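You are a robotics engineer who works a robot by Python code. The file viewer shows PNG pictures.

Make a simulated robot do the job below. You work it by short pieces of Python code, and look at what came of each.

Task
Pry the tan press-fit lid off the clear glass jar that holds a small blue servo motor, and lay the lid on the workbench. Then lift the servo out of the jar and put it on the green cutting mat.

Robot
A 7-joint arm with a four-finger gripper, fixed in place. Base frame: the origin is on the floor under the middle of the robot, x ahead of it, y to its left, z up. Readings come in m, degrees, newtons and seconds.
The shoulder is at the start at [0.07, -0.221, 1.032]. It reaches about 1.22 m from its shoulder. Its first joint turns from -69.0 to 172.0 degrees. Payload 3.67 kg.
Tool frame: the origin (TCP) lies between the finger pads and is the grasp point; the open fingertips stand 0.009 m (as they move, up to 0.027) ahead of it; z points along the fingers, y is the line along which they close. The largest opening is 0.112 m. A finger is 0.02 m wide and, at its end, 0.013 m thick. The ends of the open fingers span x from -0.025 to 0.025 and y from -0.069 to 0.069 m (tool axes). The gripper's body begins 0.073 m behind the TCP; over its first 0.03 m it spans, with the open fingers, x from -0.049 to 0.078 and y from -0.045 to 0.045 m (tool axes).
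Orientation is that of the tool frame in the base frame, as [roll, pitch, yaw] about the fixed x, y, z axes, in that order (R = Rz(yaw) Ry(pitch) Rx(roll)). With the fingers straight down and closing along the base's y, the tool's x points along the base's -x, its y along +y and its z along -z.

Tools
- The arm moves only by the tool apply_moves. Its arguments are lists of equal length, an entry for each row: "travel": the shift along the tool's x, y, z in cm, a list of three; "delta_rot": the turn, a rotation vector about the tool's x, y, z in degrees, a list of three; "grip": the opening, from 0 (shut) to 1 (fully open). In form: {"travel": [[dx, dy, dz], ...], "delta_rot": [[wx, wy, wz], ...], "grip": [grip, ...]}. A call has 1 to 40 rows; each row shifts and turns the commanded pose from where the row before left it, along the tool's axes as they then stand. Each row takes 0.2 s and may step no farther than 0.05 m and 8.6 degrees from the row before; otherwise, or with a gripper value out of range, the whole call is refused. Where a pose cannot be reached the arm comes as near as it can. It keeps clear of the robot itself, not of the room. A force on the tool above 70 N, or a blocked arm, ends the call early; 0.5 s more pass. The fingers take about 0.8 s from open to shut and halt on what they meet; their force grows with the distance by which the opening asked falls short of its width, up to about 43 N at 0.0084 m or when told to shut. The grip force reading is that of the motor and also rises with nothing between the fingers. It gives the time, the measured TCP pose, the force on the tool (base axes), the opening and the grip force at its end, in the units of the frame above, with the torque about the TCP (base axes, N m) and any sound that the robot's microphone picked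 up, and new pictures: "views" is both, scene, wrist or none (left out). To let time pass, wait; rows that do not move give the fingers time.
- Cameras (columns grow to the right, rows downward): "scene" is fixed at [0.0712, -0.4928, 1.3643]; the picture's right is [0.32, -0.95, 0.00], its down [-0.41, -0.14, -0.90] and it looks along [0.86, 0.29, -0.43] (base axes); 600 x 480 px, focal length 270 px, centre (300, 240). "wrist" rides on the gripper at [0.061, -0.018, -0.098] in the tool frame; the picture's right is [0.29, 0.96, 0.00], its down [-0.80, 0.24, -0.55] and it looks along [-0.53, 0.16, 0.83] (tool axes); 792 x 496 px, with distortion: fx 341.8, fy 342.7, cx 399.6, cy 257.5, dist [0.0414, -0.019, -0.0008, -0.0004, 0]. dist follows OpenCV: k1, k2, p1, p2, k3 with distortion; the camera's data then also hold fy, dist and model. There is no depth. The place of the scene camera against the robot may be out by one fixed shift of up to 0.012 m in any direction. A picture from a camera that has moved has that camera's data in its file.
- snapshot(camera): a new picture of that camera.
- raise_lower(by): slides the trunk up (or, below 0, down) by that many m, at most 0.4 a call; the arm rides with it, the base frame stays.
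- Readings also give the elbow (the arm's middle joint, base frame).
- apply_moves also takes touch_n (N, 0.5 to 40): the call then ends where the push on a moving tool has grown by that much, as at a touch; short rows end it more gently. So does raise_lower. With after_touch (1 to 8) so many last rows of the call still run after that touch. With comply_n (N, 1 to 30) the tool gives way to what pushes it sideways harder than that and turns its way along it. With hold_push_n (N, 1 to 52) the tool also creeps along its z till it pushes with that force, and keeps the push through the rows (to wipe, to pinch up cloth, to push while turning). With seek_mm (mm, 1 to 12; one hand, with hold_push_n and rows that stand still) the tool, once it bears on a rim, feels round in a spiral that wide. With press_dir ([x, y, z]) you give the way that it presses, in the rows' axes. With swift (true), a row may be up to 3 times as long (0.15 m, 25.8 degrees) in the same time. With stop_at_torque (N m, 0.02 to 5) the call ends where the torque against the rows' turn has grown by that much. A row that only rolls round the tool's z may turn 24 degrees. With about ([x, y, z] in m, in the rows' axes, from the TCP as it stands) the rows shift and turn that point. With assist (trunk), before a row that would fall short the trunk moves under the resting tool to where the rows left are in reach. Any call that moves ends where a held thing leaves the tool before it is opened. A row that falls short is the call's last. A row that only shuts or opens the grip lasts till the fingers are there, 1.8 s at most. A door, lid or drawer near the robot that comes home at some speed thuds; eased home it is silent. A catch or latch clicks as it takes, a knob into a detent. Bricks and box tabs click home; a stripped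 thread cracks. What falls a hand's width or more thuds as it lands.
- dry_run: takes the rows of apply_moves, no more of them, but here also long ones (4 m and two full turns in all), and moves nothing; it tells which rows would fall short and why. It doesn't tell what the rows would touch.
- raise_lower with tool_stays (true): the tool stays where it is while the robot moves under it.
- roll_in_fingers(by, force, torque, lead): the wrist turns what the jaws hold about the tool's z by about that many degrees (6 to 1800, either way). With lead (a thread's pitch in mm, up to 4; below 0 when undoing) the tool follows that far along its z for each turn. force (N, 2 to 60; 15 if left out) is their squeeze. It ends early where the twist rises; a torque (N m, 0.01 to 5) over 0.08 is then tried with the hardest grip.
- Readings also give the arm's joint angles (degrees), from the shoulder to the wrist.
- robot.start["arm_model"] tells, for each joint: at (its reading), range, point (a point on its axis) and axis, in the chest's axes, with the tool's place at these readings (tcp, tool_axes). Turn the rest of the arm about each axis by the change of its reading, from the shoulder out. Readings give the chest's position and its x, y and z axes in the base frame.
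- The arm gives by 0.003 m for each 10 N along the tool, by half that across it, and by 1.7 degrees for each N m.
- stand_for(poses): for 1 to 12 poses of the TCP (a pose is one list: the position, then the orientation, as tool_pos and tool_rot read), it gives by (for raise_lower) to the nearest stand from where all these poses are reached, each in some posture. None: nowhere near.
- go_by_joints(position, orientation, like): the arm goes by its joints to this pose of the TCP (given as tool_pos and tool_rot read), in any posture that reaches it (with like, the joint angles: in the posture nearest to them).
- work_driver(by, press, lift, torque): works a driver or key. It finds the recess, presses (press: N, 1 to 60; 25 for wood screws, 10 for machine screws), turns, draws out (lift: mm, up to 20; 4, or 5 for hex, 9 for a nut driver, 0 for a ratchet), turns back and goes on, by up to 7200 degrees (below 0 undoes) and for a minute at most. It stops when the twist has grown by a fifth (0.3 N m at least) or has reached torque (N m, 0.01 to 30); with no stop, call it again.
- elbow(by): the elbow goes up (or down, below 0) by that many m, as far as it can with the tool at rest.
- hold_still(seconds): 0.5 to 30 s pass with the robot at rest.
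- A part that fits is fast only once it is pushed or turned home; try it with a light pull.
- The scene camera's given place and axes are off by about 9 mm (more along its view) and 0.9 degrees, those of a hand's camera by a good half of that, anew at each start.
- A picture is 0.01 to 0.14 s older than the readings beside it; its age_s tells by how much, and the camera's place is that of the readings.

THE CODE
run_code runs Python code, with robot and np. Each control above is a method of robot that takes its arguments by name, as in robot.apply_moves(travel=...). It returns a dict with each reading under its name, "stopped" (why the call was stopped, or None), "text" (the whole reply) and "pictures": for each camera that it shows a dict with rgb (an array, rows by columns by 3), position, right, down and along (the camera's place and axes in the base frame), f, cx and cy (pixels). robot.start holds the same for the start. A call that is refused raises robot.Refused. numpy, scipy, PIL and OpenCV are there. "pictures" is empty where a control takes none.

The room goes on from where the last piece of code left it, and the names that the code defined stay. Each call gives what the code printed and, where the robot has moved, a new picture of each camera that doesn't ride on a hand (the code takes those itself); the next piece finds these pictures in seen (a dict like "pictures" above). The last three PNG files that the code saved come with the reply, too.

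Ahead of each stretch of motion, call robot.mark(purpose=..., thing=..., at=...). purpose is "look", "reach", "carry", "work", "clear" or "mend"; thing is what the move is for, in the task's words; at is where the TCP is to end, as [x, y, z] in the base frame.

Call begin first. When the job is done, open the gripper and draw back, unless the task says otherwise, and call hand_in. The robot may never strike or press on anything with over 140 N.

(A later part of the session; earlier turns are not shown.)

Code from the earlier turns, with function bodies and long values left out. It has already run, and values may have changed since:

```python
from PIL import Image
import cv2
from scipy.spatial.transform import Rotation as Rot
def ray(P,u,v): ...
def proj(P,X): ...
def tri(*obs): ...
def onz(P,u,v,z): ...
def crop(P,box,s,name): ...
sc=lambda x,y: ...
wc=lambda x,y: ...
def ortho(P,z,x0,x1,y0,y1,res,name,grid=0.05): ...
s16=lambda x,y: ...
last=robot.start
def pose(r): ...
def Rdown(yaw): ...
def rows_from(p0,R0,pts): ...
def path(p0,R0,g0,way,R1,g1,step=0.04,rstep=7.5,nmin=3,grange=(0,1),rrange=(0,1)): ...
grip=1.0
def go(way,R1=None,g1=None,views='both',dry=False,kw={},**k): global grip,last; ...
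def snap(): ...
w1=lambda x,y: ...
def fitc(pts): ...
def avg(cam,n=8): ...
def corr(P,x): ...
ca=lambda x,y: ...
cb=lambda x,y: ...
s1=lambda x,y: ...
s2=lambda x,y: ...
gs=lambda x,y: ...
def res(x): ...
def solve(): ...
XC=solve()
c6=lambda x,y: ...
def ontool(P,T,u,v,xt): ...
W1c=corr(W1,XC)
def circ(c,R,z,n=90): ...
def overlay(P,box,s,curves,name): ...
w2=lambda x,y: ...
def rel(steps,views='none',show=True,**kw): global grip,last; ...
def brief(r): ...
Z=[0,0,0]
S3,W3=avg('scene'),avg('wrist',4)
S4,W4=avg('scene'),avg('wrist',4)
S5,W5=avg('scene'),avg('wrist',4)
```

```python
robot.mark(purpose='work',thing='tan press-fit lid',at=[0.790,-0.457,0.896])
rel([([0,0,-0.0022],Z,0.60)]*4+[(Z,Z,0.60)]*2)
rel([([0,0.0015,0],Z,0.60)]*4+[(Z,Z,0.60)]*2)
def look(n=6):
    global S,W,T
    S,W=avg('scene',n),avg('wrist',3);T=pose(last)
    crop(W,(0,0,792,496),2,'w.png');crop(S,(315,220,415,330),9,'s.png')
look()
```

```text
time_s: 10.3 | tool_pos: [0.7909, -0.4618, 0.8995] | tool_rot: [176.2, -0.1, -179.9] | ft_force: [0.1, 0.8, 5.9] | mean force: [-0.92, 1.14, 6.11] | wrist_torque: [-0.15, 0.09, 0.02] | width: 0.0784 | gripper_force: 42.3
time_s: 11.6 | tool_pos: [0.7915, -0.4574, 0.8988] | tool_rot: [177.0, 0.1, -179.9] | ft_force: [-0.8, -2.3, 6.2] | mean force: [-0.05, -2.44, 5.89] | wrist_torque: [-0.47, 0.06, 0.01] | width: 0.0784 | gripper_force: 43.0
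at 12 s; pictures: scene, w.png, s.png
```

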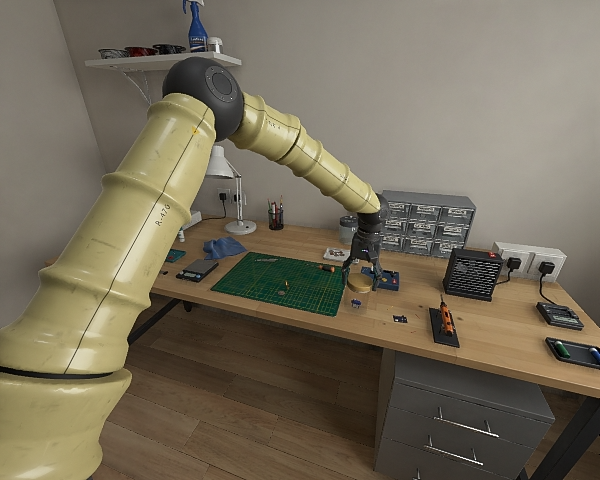

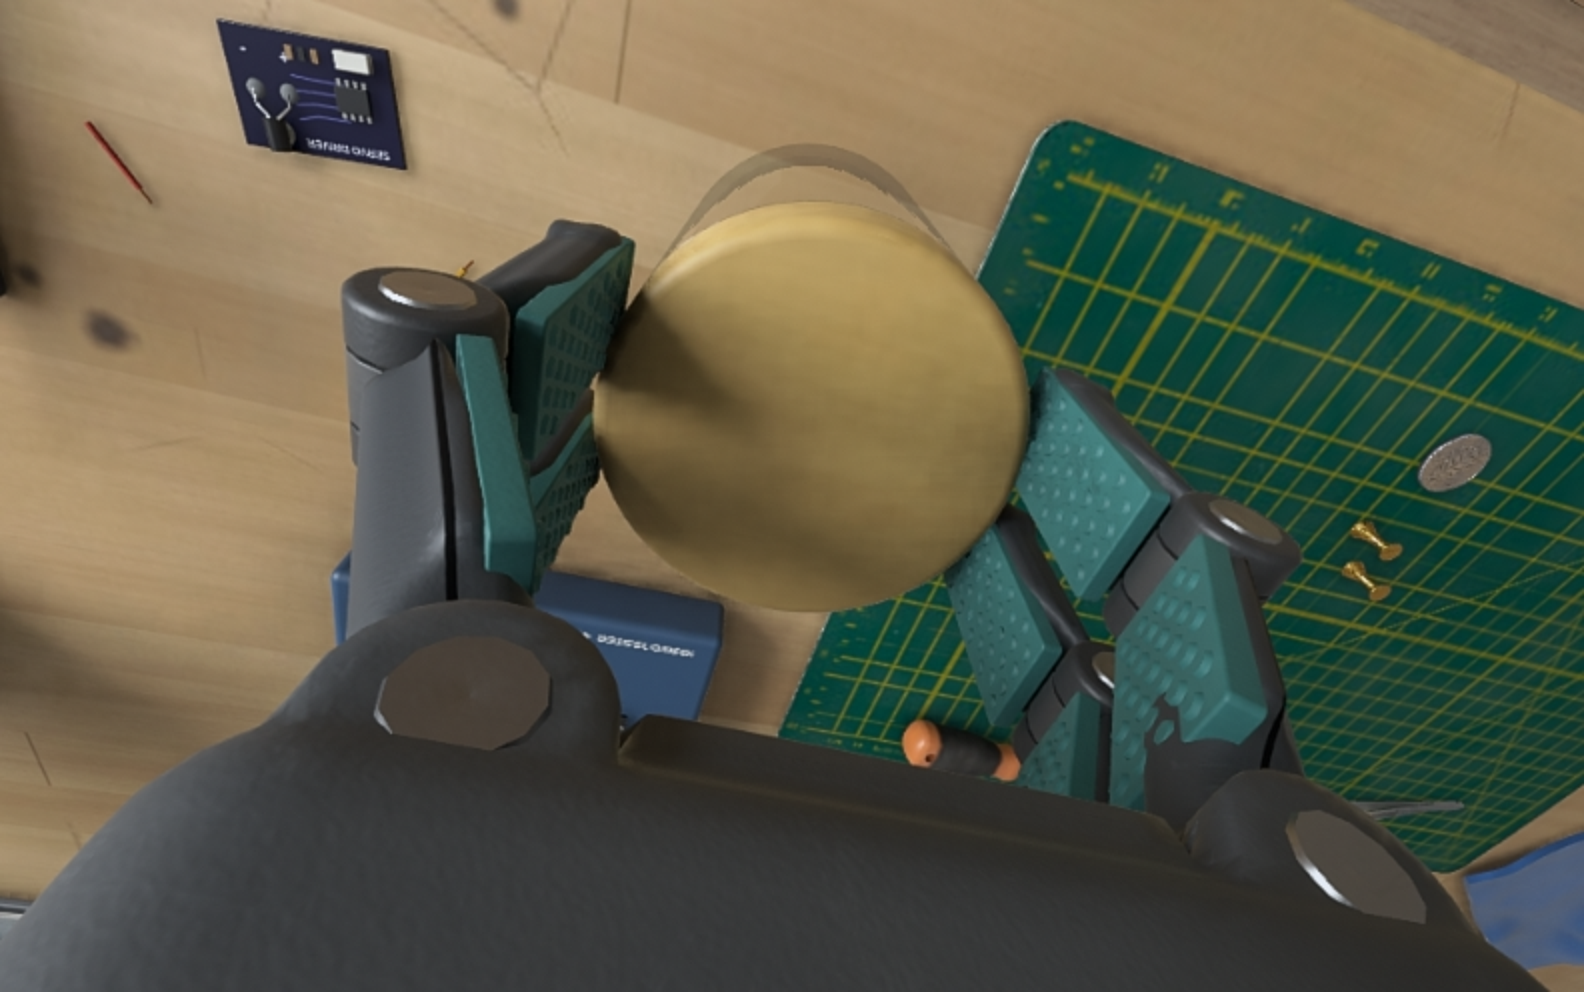

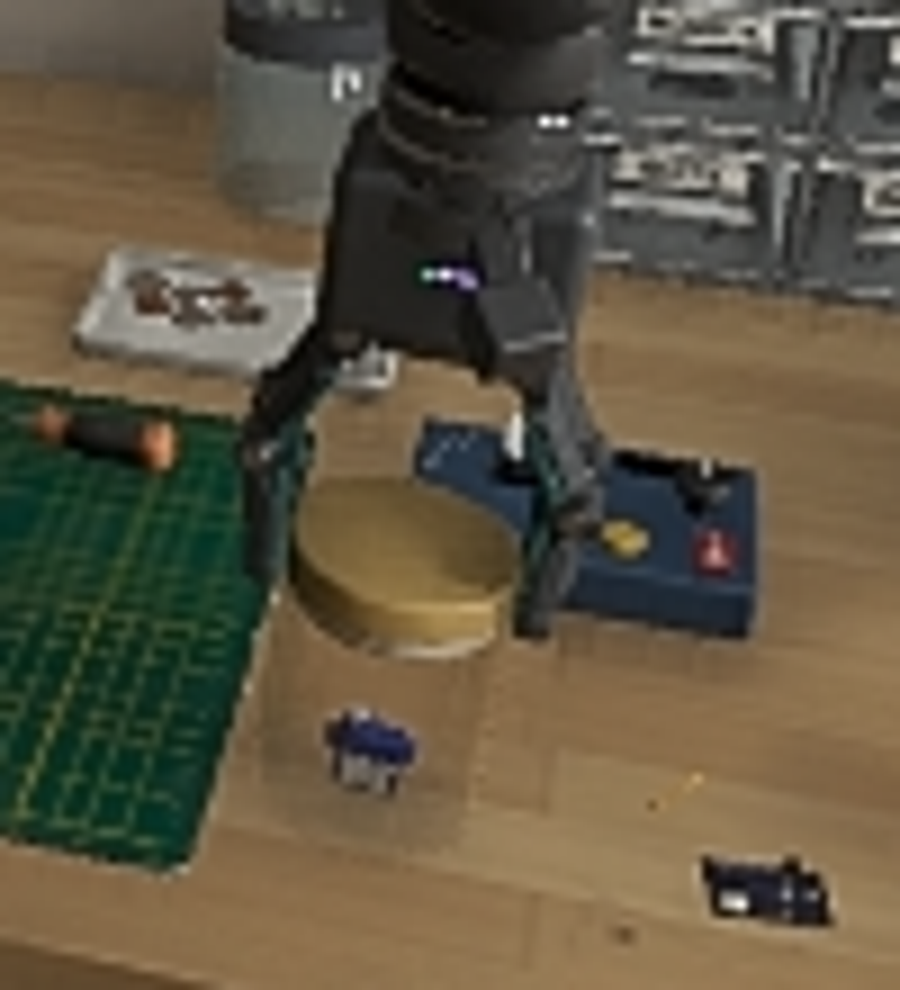

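```python
for i in range(2):
    t0=last['wrist_torque'][0]
    r=rel([([0,0.0005,-0.0007],[0.35,0,0],0.60)]*3+[(Z,Z,0.60)]*2)
    if r['wrist_torque'][0]>t0+0.05 or 'sound' in r['text'] or r['stopped']:break
look()
```

```text
time_s: 12.7 | tool_pos: [0.7912, -0.4575, 0.8982] | tool_rot: [177.0, 0.2, -179.9] | ft_force: [-0.7, -5.7, 9.6] | mean force: [0.06, -4.99, 9.45] | wrist_torque: [-0.97, 0.01, -0.01] | width: 0.0784 | gripper_force: 42.9
time_s: 13.8 | tool_pos: [0.7912, -0.4552, 0.8977] | tool_rot: [175.8, 0.3, -180.0] | ft_force: [-0.3, -3.5, 14.0] | mean force: [-0.14, -4.15, 13.64] | wrist_torque: [-0.87, 0.06, 0.03] | width: 0.0784 | gripper_force: 42.6
at 14 s; pictures: scene, w.png, s.png
```

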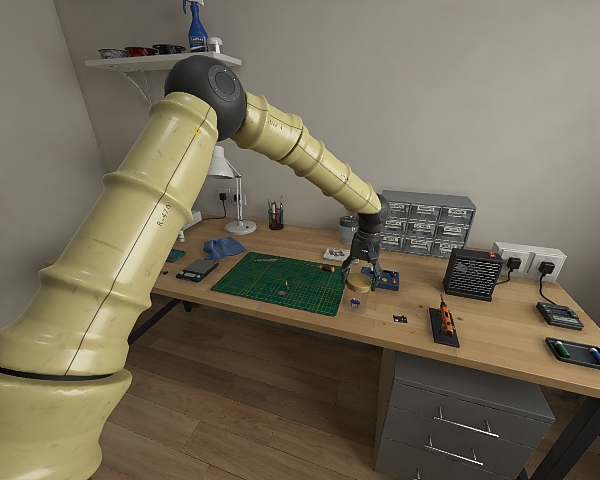

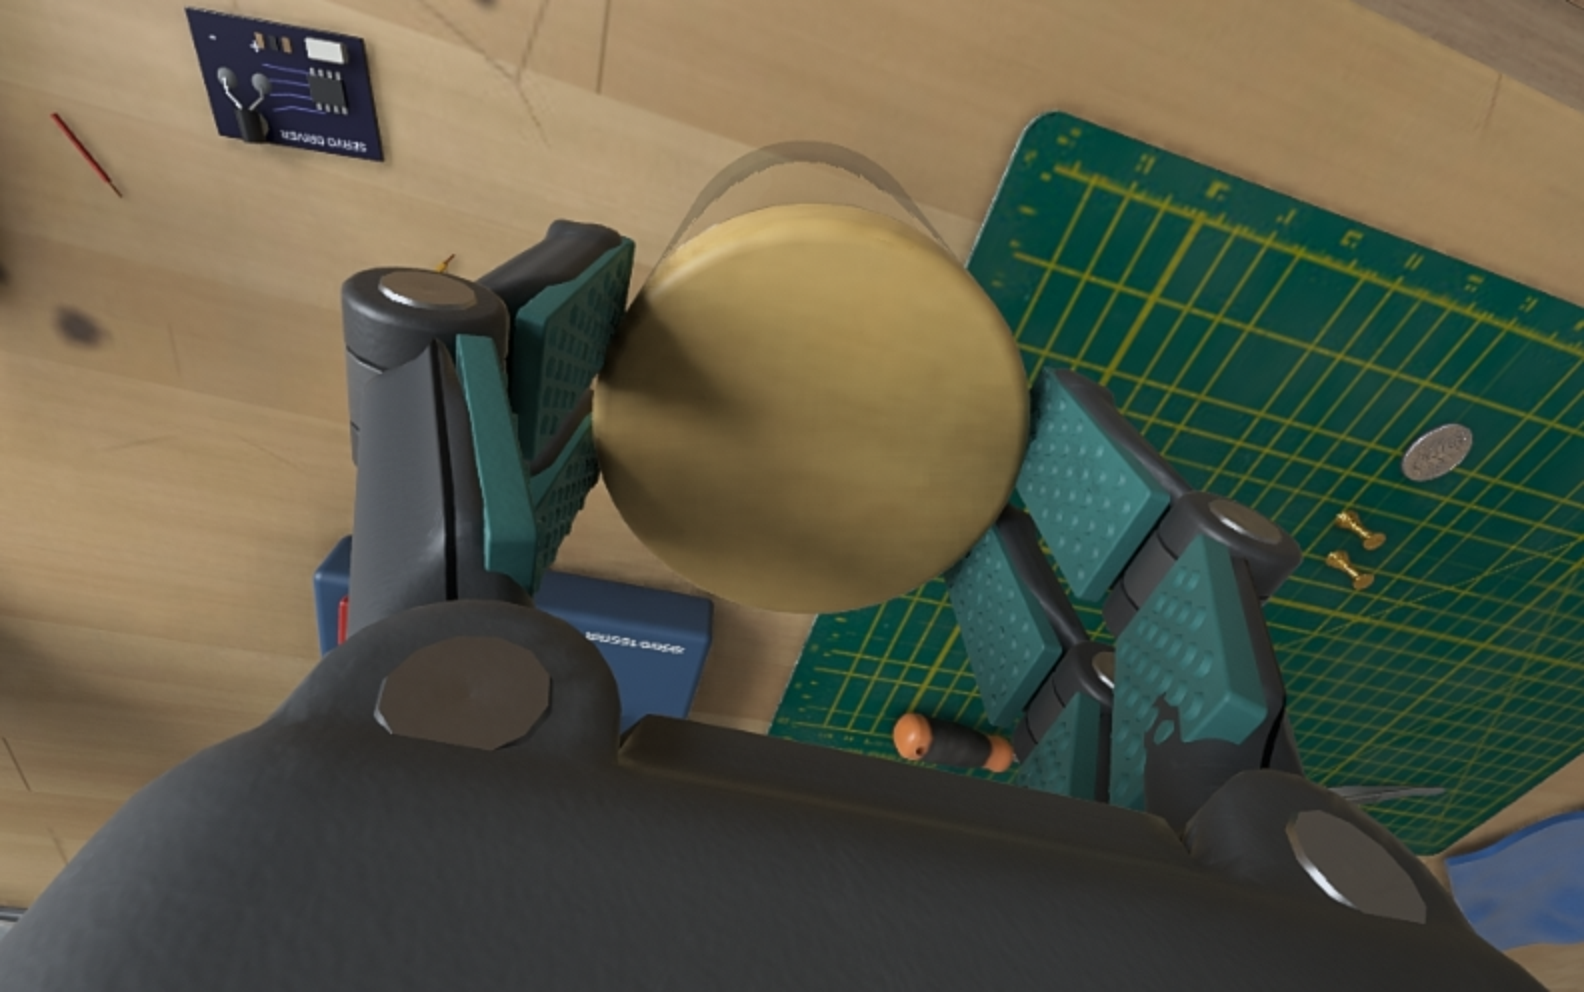

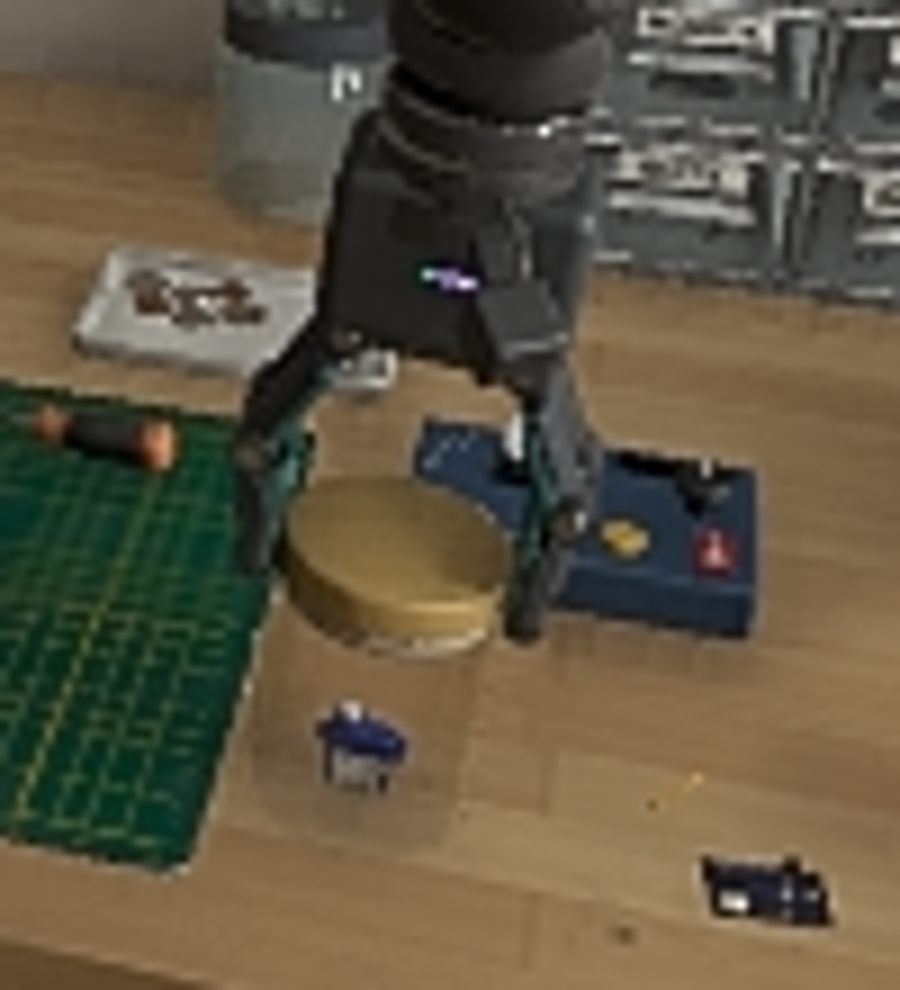

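```python
W6=W;S6=S
a=W5['rgb'][55:320,285:530].astype(int);b=W6['rgb'][55:320,285:530].astype(int)
d=np.clip(128+3*(b-a),0,255)
Image.fromarray(np.hstack([b,d]).astype(np.uint8)).resize((245*2*3,265*3),Image.BICUBIC).save('d.png')
print(last['text'])
```

```text
time_s: 13.8
tool_pos: [0.7912, -0.4552, 0.8977]
tool_rot: [175.8, 0.3, -180.0]
ft_force: [-0.3, -3.5, 14.0]
mean force: [-0.14, -4.15, 13.64]
wrist_torque: [-0.87, 0.06, 0.03]
width: 0.0784
gripper_force: 42.6
joint angles: [134.1, -2.0, -31.6, 88.5, 33.2, -57.0, -42.3]
elbow: [0.4663, -0.2237, 1.3716]
joints allow a turn about the tool's z of: [230.0, -190.0]
trunk travel left (down, up): [-0.48, 0.36]
chest position: [-0.0013, -0.0002, 1.0313]
chest axes: [[1.0, 0.0001, 0.0008], [-0.0001, 1.0, 0.0001], [-0.0008, -0.0001, 1.0]]
at 14 s; pictures: d.png
```

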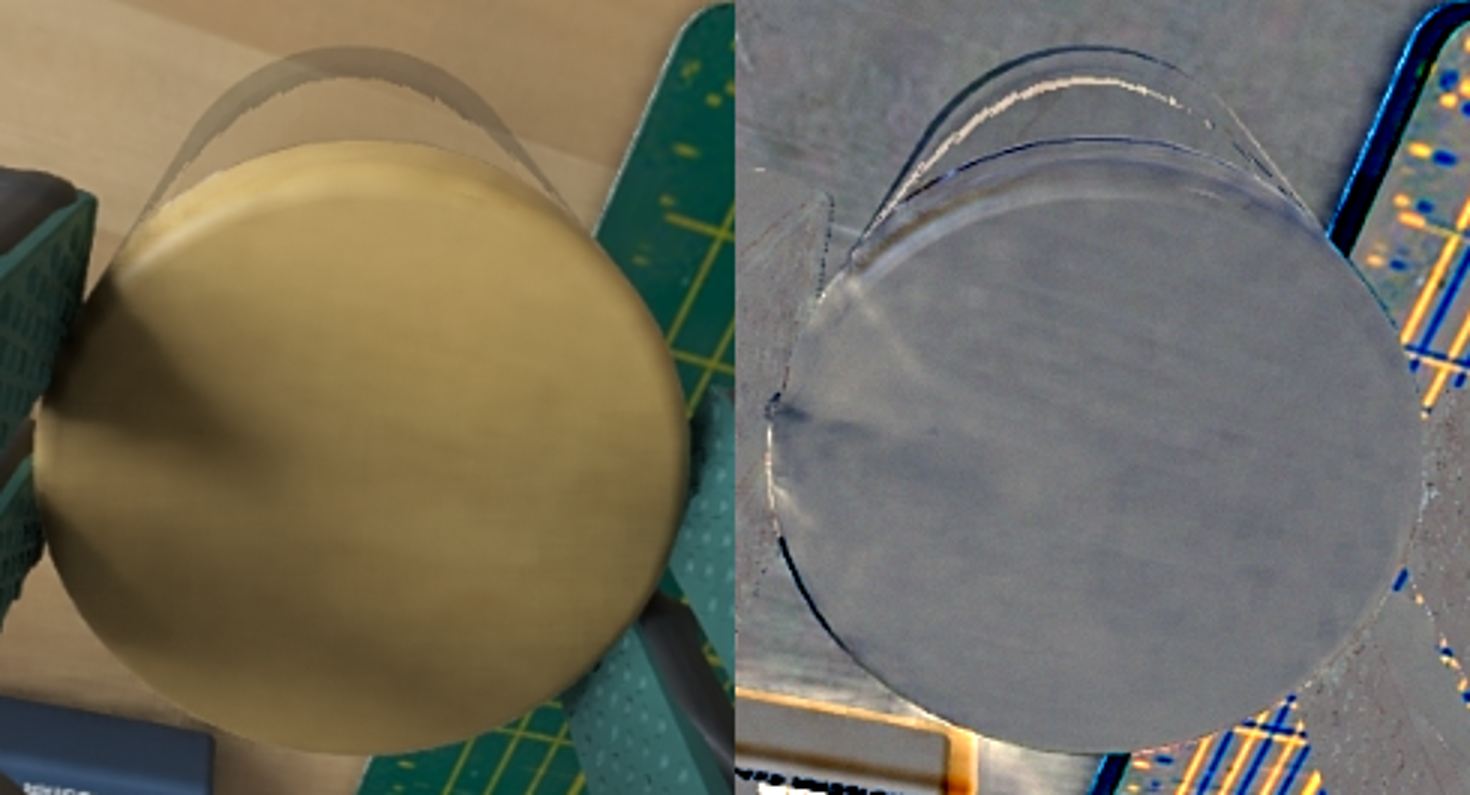

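```python
robot.mark(purpose='work',thing='tan press-fit lid',at=[0.791,-0.448,0.905])
rel([([0,0,0.004],[-1,0,0],0.60)]*2+[([0,0.0015,0.0012],[-1.02,0,0],0.60)]*4+[(Z,Z,0.60)]*3)
look()
```

```text
time_s: 15.8 | tool_pos: [0.7911, -0.4493, 0.9047] | tool_rot: [179.9, 0.2, -179.9] | ft_force: [-0.3, 0.2, -1.0] | mean force: [0.06, -0.06, -0.3] | wrist_torque: [0.0, -0.01, -0.01] | width: 0.0784 | gripper_force: 42.6 | heard: pop
at 16 s; pictures: scene, w.png, s.png
```

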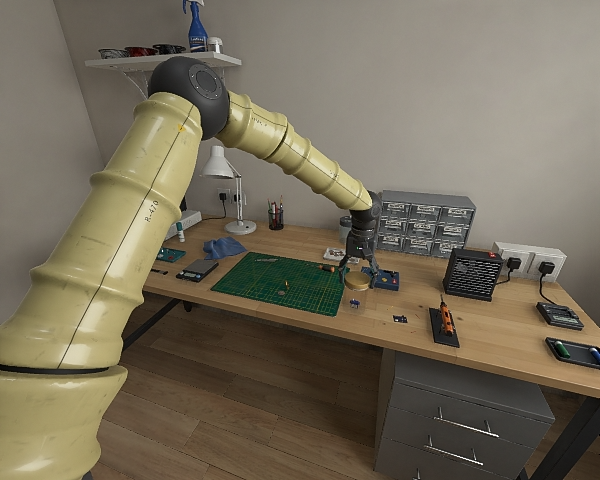

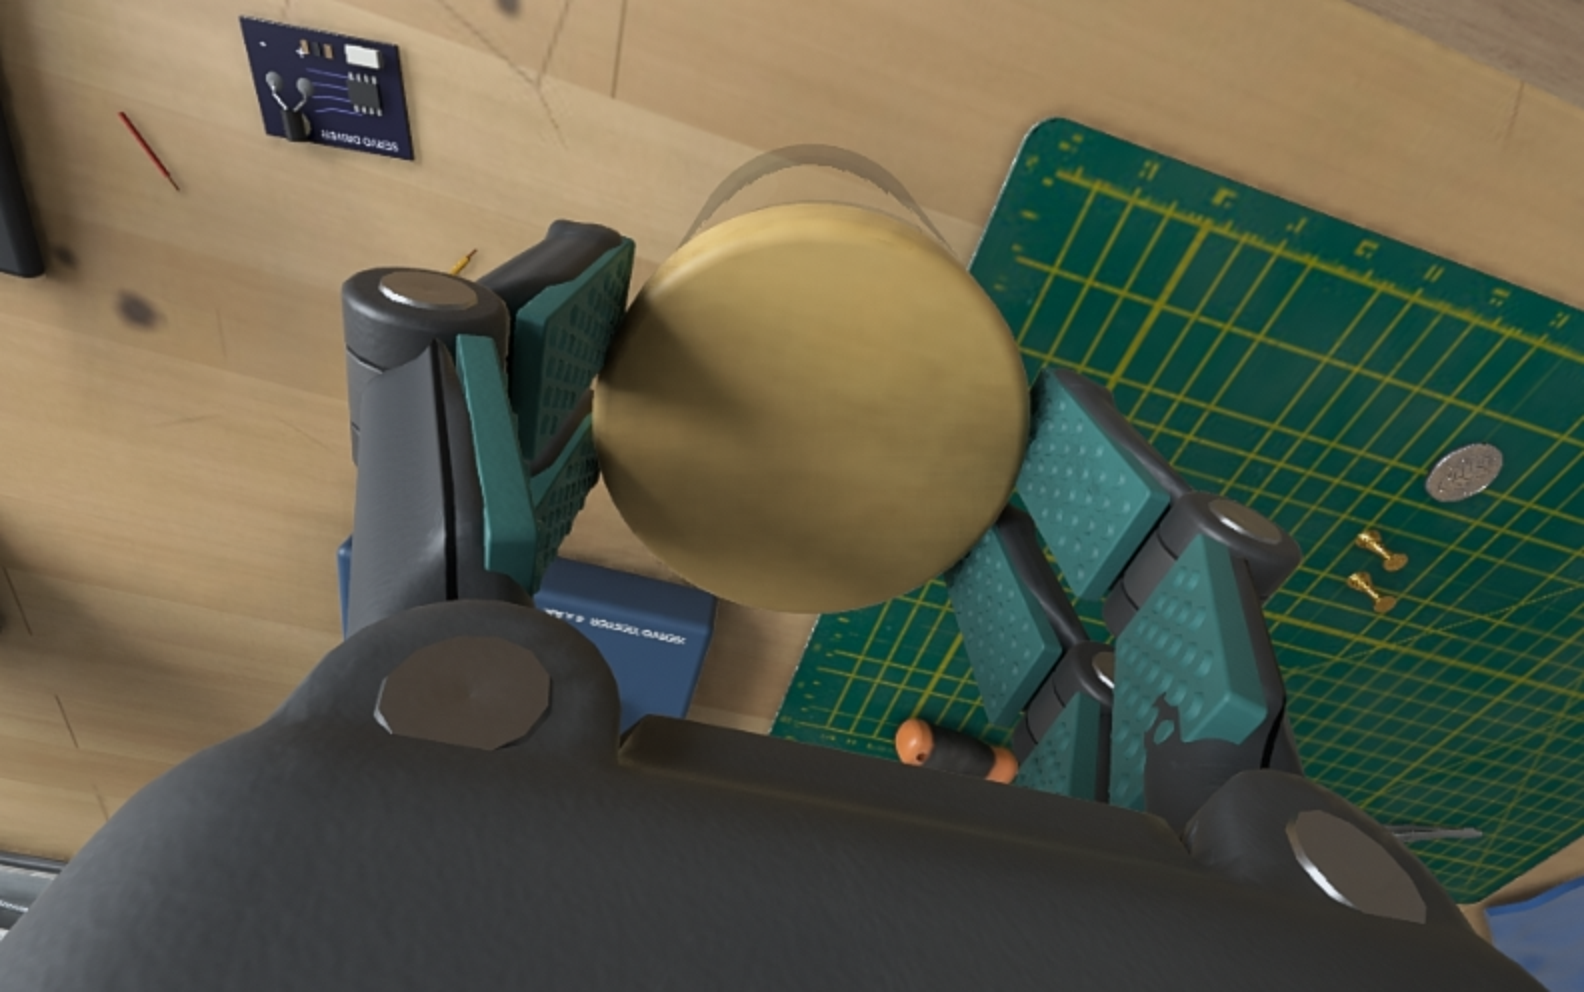

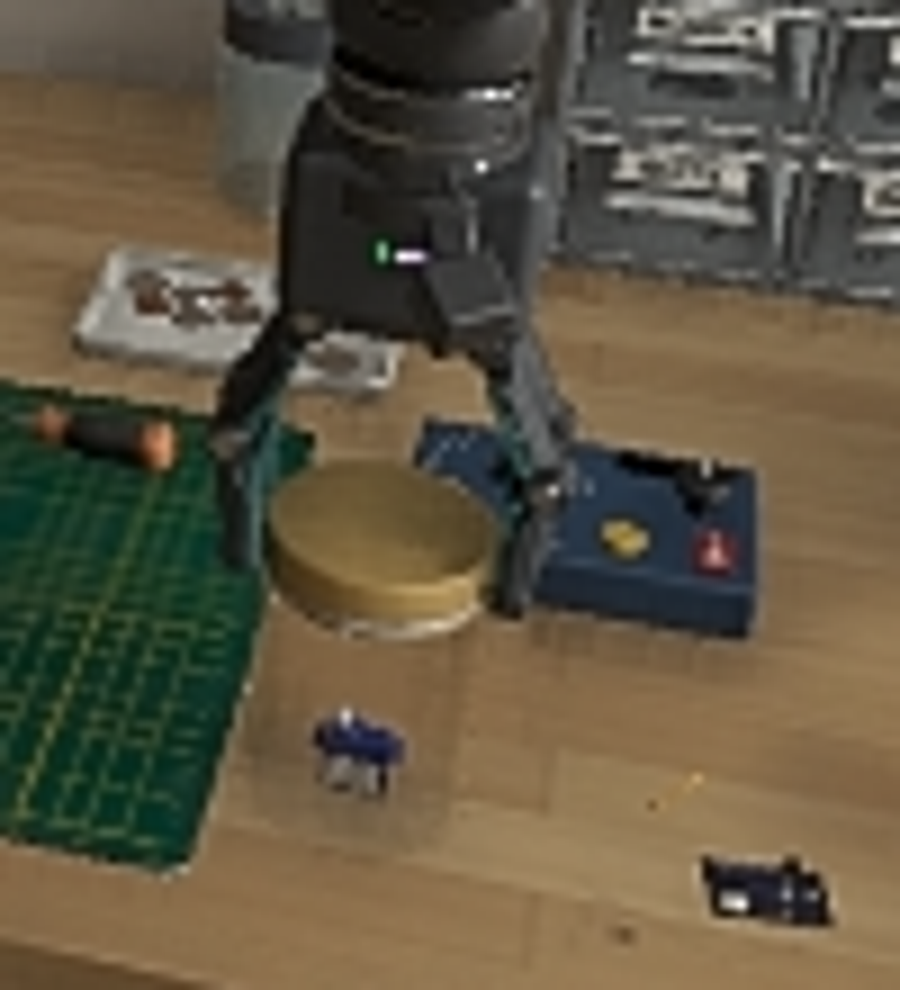

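```python
ZT=0.7795
im=ortho(W1c,ZT,0.66,1.05,-0.78,-0.3,0.0005,'o.png')
im2=ortho(corr(W,XC),ZT,0.66,1.05,-0.78,-0.3,0.0005,'o2.png')
for I,n in((im,'o.png'),(im2,'o2.png')):
    cv2.circle(I,(int((-0.3+0.593)/.0005),int((1.05-0.873)/.0005)),80,(255,0,0),1);Image.fromarray(I).save(n)
```

```text
at 16 s; pictures: o.png, o2.png
```

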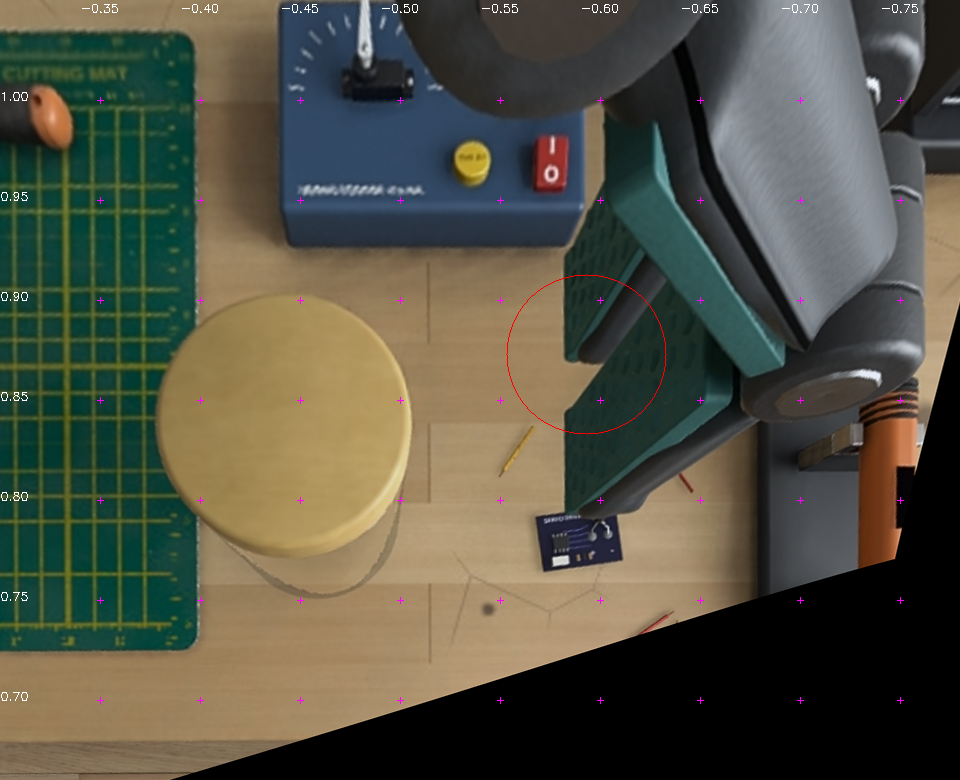

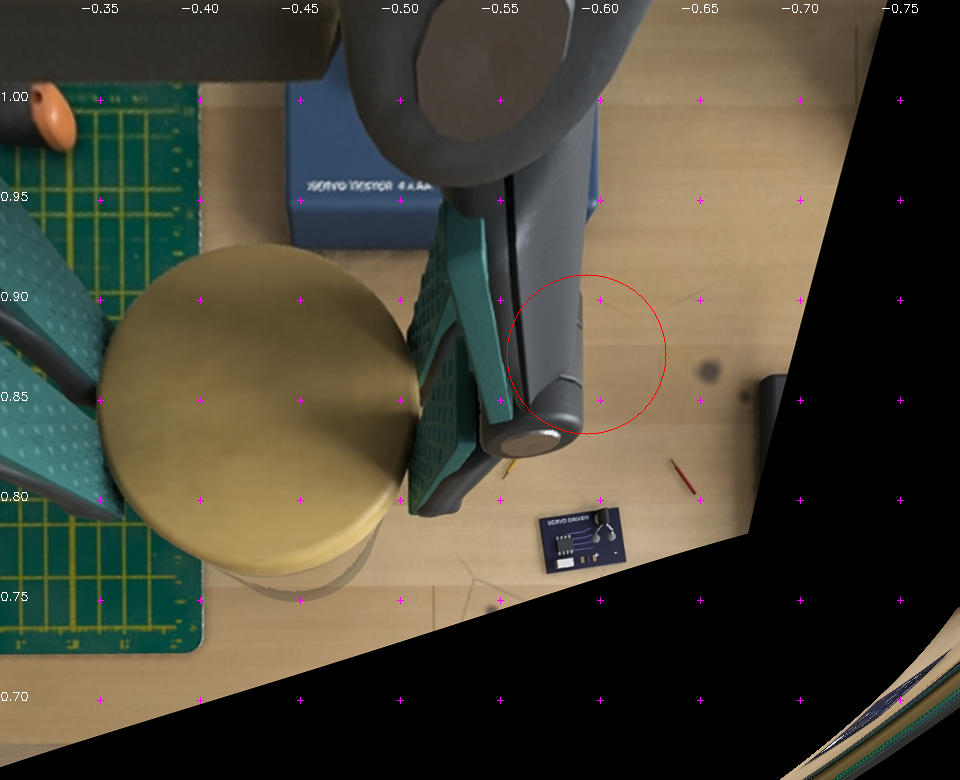

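```python
robot.mark(purpose='carry',thing='tan press-fit lid',at=[0.877,-0.595,0.804])
p=pose(last)[0]
r=go([[p[0],p[1],0.937],[0.835,-0.525,0.937]],Rdown(0),step=0.025,views='wrist')
S7,W7=avg('scene'),avg('wrist',4);T7=pose(last)
crop(W7,(0,0,792,496),2,'w.png');crop(S7,(320,220,420,330),9,'s.png')
```

```text
time_s: 17.6
tool_pos: [0.8349, -0.5242, 0.9365]
tool_rot: [-179.9, -0.3, -179.9]
ft_force: [0.1, -0.3, -1.3]
wrist_torque: [0.0, 0.01, 0.01]
width: 0.0784
gripper_force: 42.5
joint angles: [130.1, 0.6, -36.5, 76.1, 29.8, -63.6, -40.5]
elbow: [0.488, -0.2488, 1.343]
joints allow a turn about the tool's z of: [230.0, -180.0]
trunk travel left (down, up): [-0.48, 0.36]
chest position: [0.0009, 0.0003, 1.0328]
chest axes: [[1.0, 0.0, -0.0002], [0.0, 1.0, 0.0004], [0.0002, -0.0004, 1.0]]
at 18 s; pictures: scene, w.png, s.png
```

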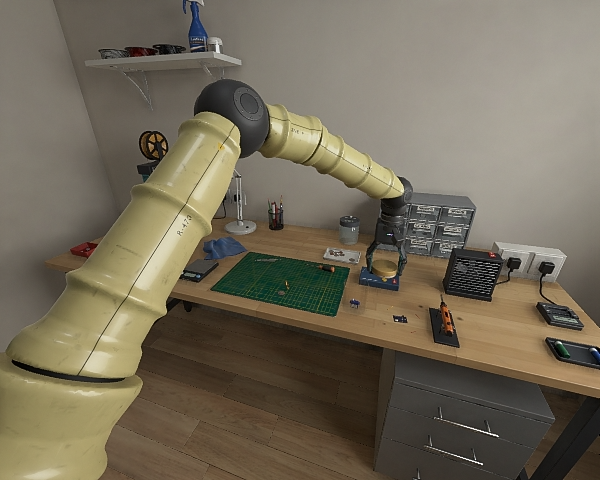

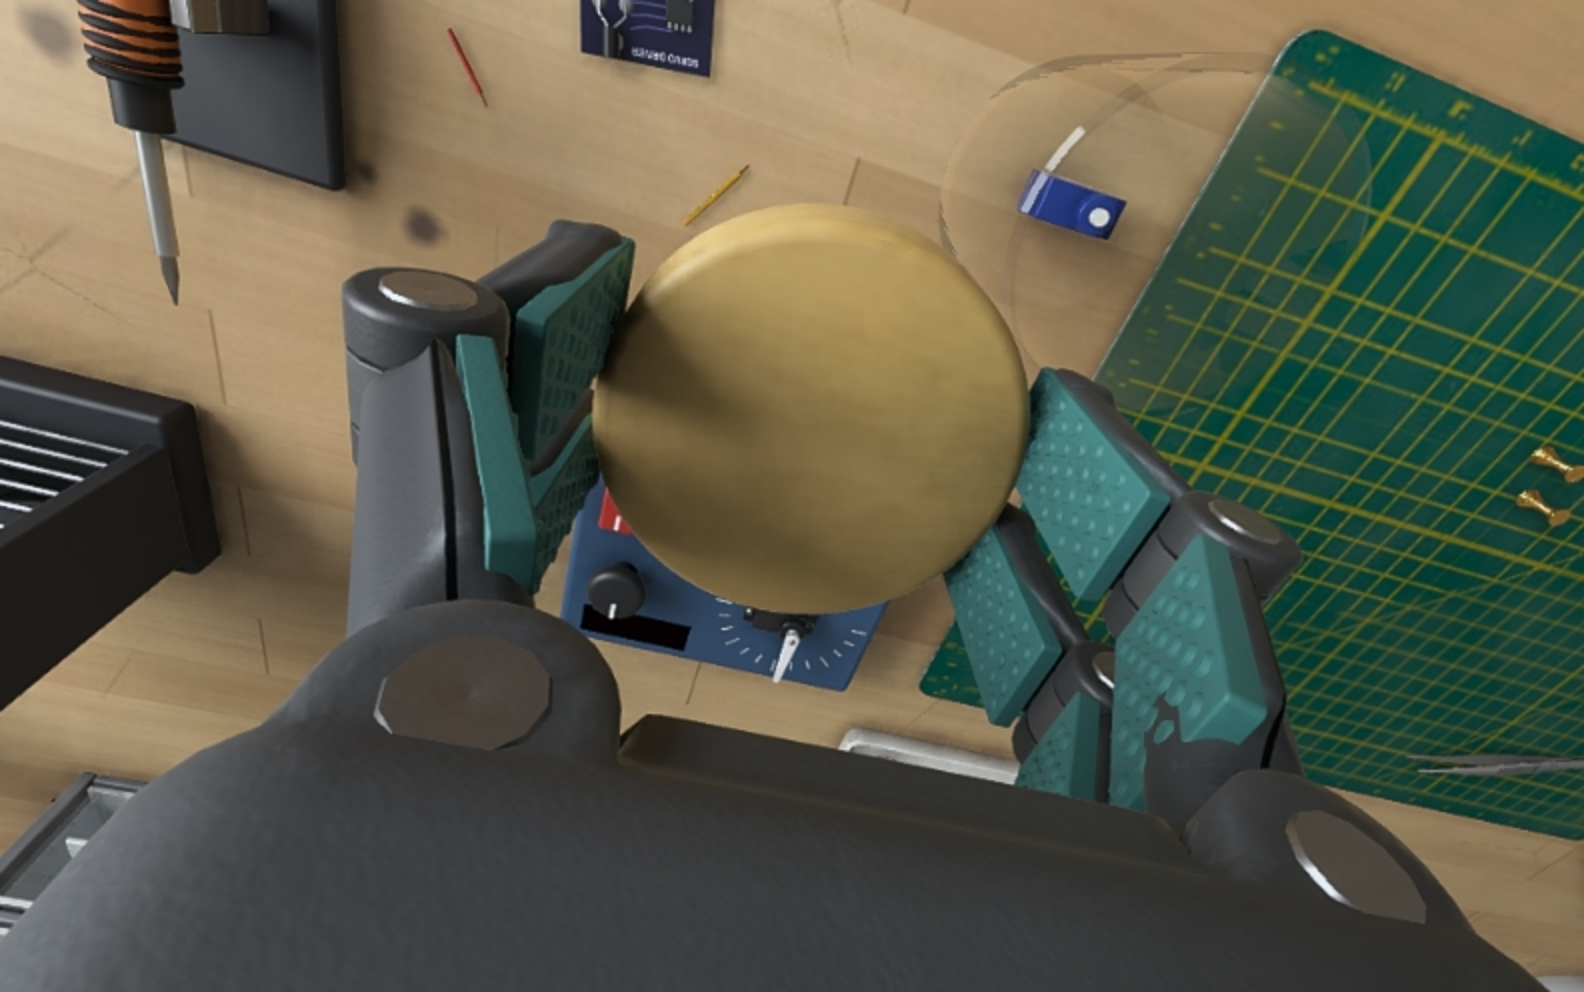

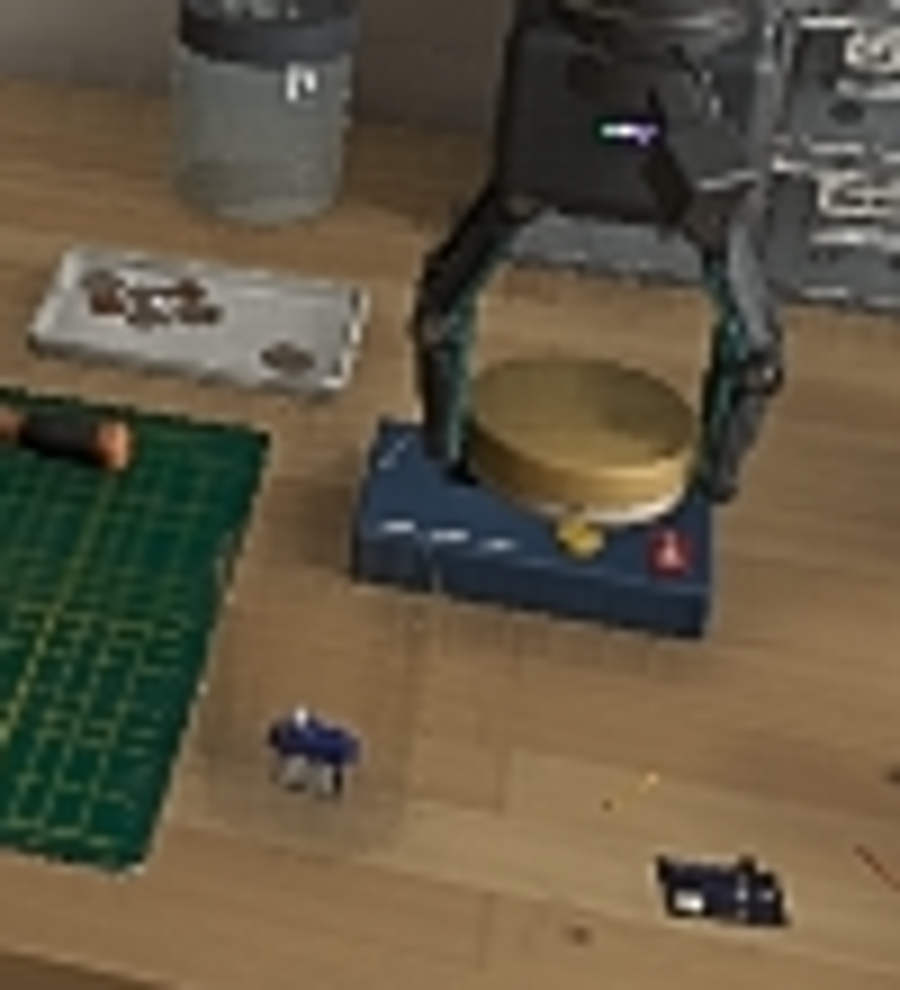

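```python
robot.mark(purpose='carry',thing='tan press-fit lid',at=[0.877,-0.595,0.811])
r=go([[0.877,-0.595,0.90],[0.877,-0.595,0.824]],Rdown(0),step=0.03,views='wrist')
rel([([0,0,-0.002],Z,0.60)]*12,touch_n=2.0)
S,W=avg('scene',4),avg('wrist',2)
crop(W,(0,0,792,496),2,'w.png');crop(S,(330,230,450,340),8,'s.png')
```

```text
time_s: 19.6
tool_pos: [0.8766, -0.5947, 0.823]
tool_rot: [179.8, -0.2, -179.8]
ft_force: [-1.1, -0.4, 0.5]
wrist_torque: [0.02, -0.01, 0.02]
width: 0.0784
gripper_force: 42.5
joint angles: [118.0, 8.8, -35.2, 63.4, 30.9, -61.8, -41.3]
elbow: [0.534, -0.3238, 1.2468]
joints allow a turn about the tool's z of: [230.0, -170.0]
trunk travel left (down, up): [-0.48, 0.36]
chest position: [0.001, 0.0001, 1.0335]
chest axes: [[1.0, -0.0001, -0.0003], [0.0001, 1.0, 0.0006], [0.0003, -0.0006, 1.0]]
time_s: 21.6 | tool_pos: [0.8788, -0.595, 0.8121] | tool_rot: [179.8, -0.2, -179.8] | ft_force: [0.3, -0.6, -0.1] | wrist_torque: [-0.01, -0.02, 0.03] | width: 0.0784 | gripper_force: 42.1 | stopped in row 8: the force on the tool changed by as much as was asked; the commanded pose now lies on the row's line, as far along as the tool got
at 22 s; pictures: scene, w.png, s.png
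```

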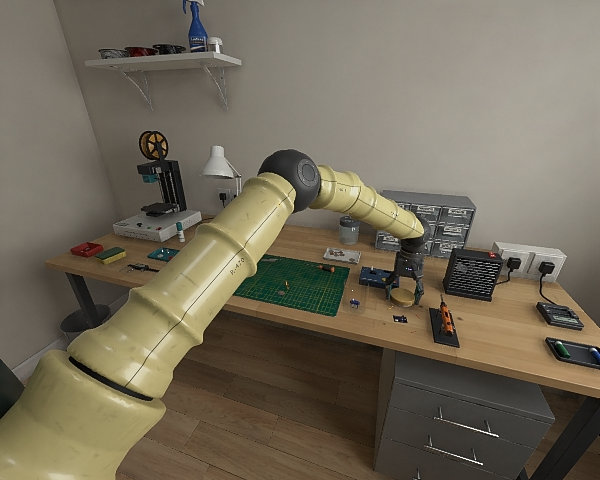

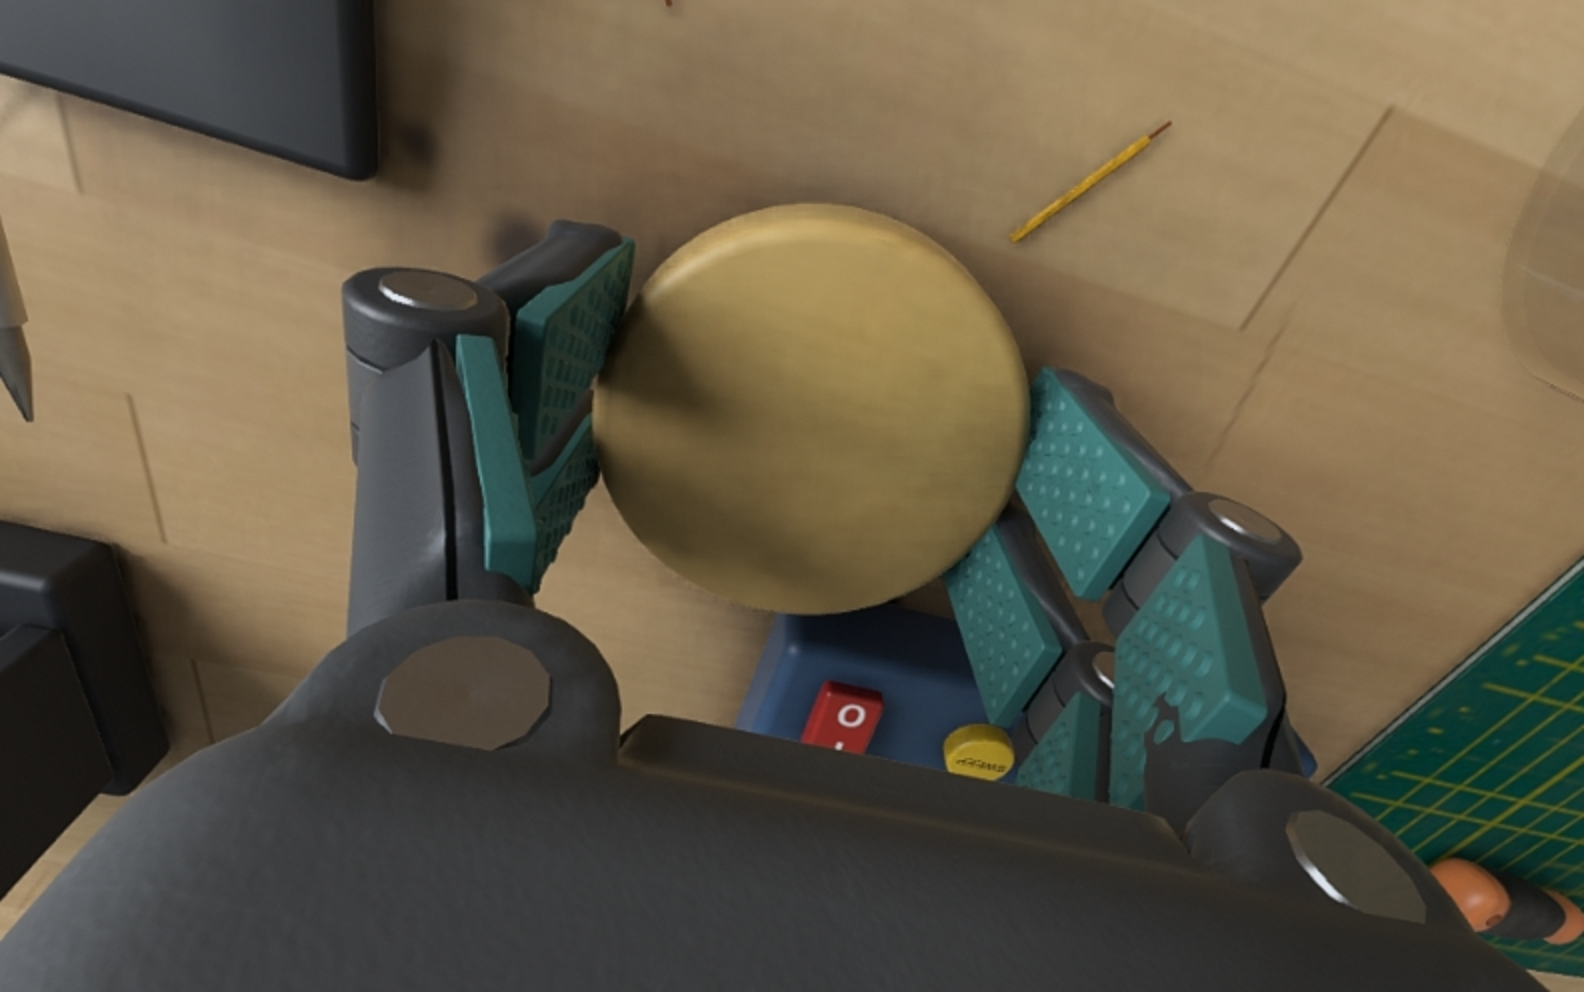

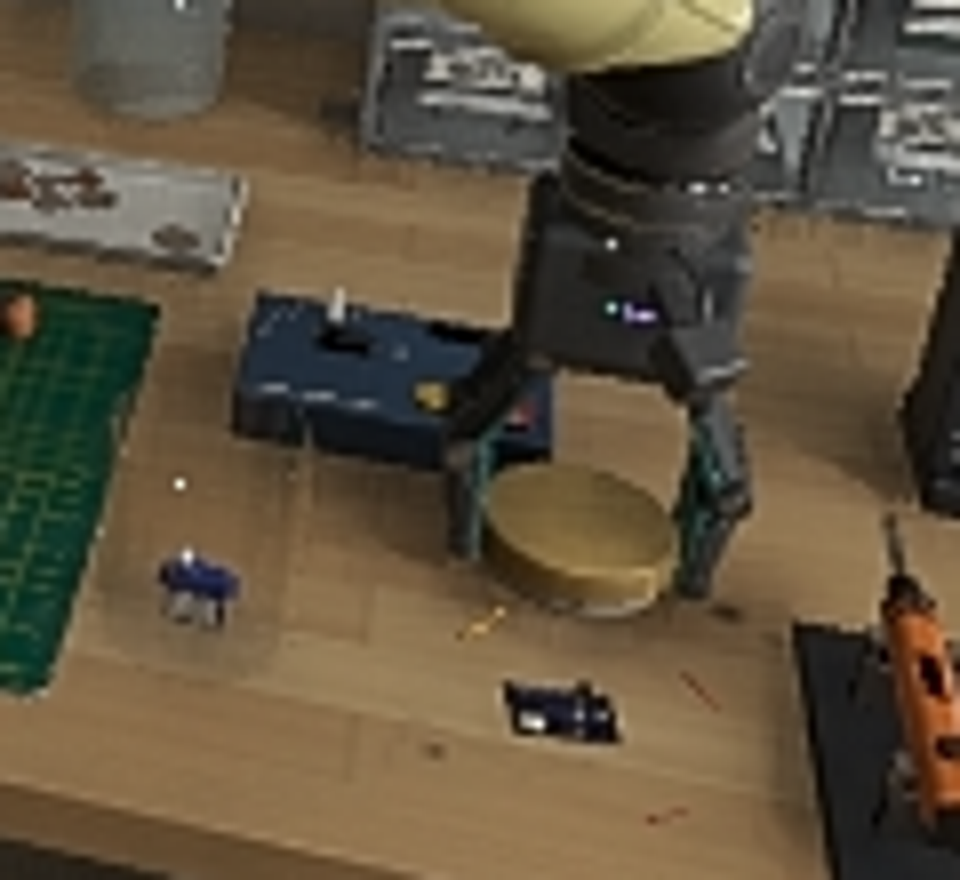

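```python
W8=W;T8=pose(last)
W7c=corr(W7,XC);S7c=corr(S7,XC)
w7=lambda x,y:(W7c,x/2-.5,y/2-.5)
print('offs',onz(*w7(710,77),ZT+.002)[:2]-XC[20:22],onz(*w7(716,195),ZT+.001)[:2]-XC[28:30],onz(*w7(1308,33),ZT+.002)[:2]-XC[22:24])
print('shaft',tri(w7(1099,217),(S7c,320+302/9-.5,220+714/9-.5)))
CJ=np.array([0.790,-0.4485])
box=(455,15,705,225)
P=dict(W7c);a=W7['rgb'].astype(float);P['rgb']=np.clip(a+2.5*(cv2.GaussianBlur(a,(0,0),0.7)-cv2.GaussianBlur(a,(0,0),5)),0,255).astype(np.uint8)
crop(P,box,6,'a.png')
overlay(P,box,6,[circ(CJ,.040,.874),circ(CJ,.037,.874),circ(CJ,.040,.782)],'b.png')
crop(W7,(500,75,575,130),16,'c.png')
```

```text
offs [-0.0009 -0.0027] [-0.0014 -0.0026] [-0.0018 -0.0016]
shaft (array([ 0.7883, -0.4435,  0.8131]), [0.0015241558971668685, 0.0015241558971669162])
at 22 s; pictures: a.png, b.png, c.png
```

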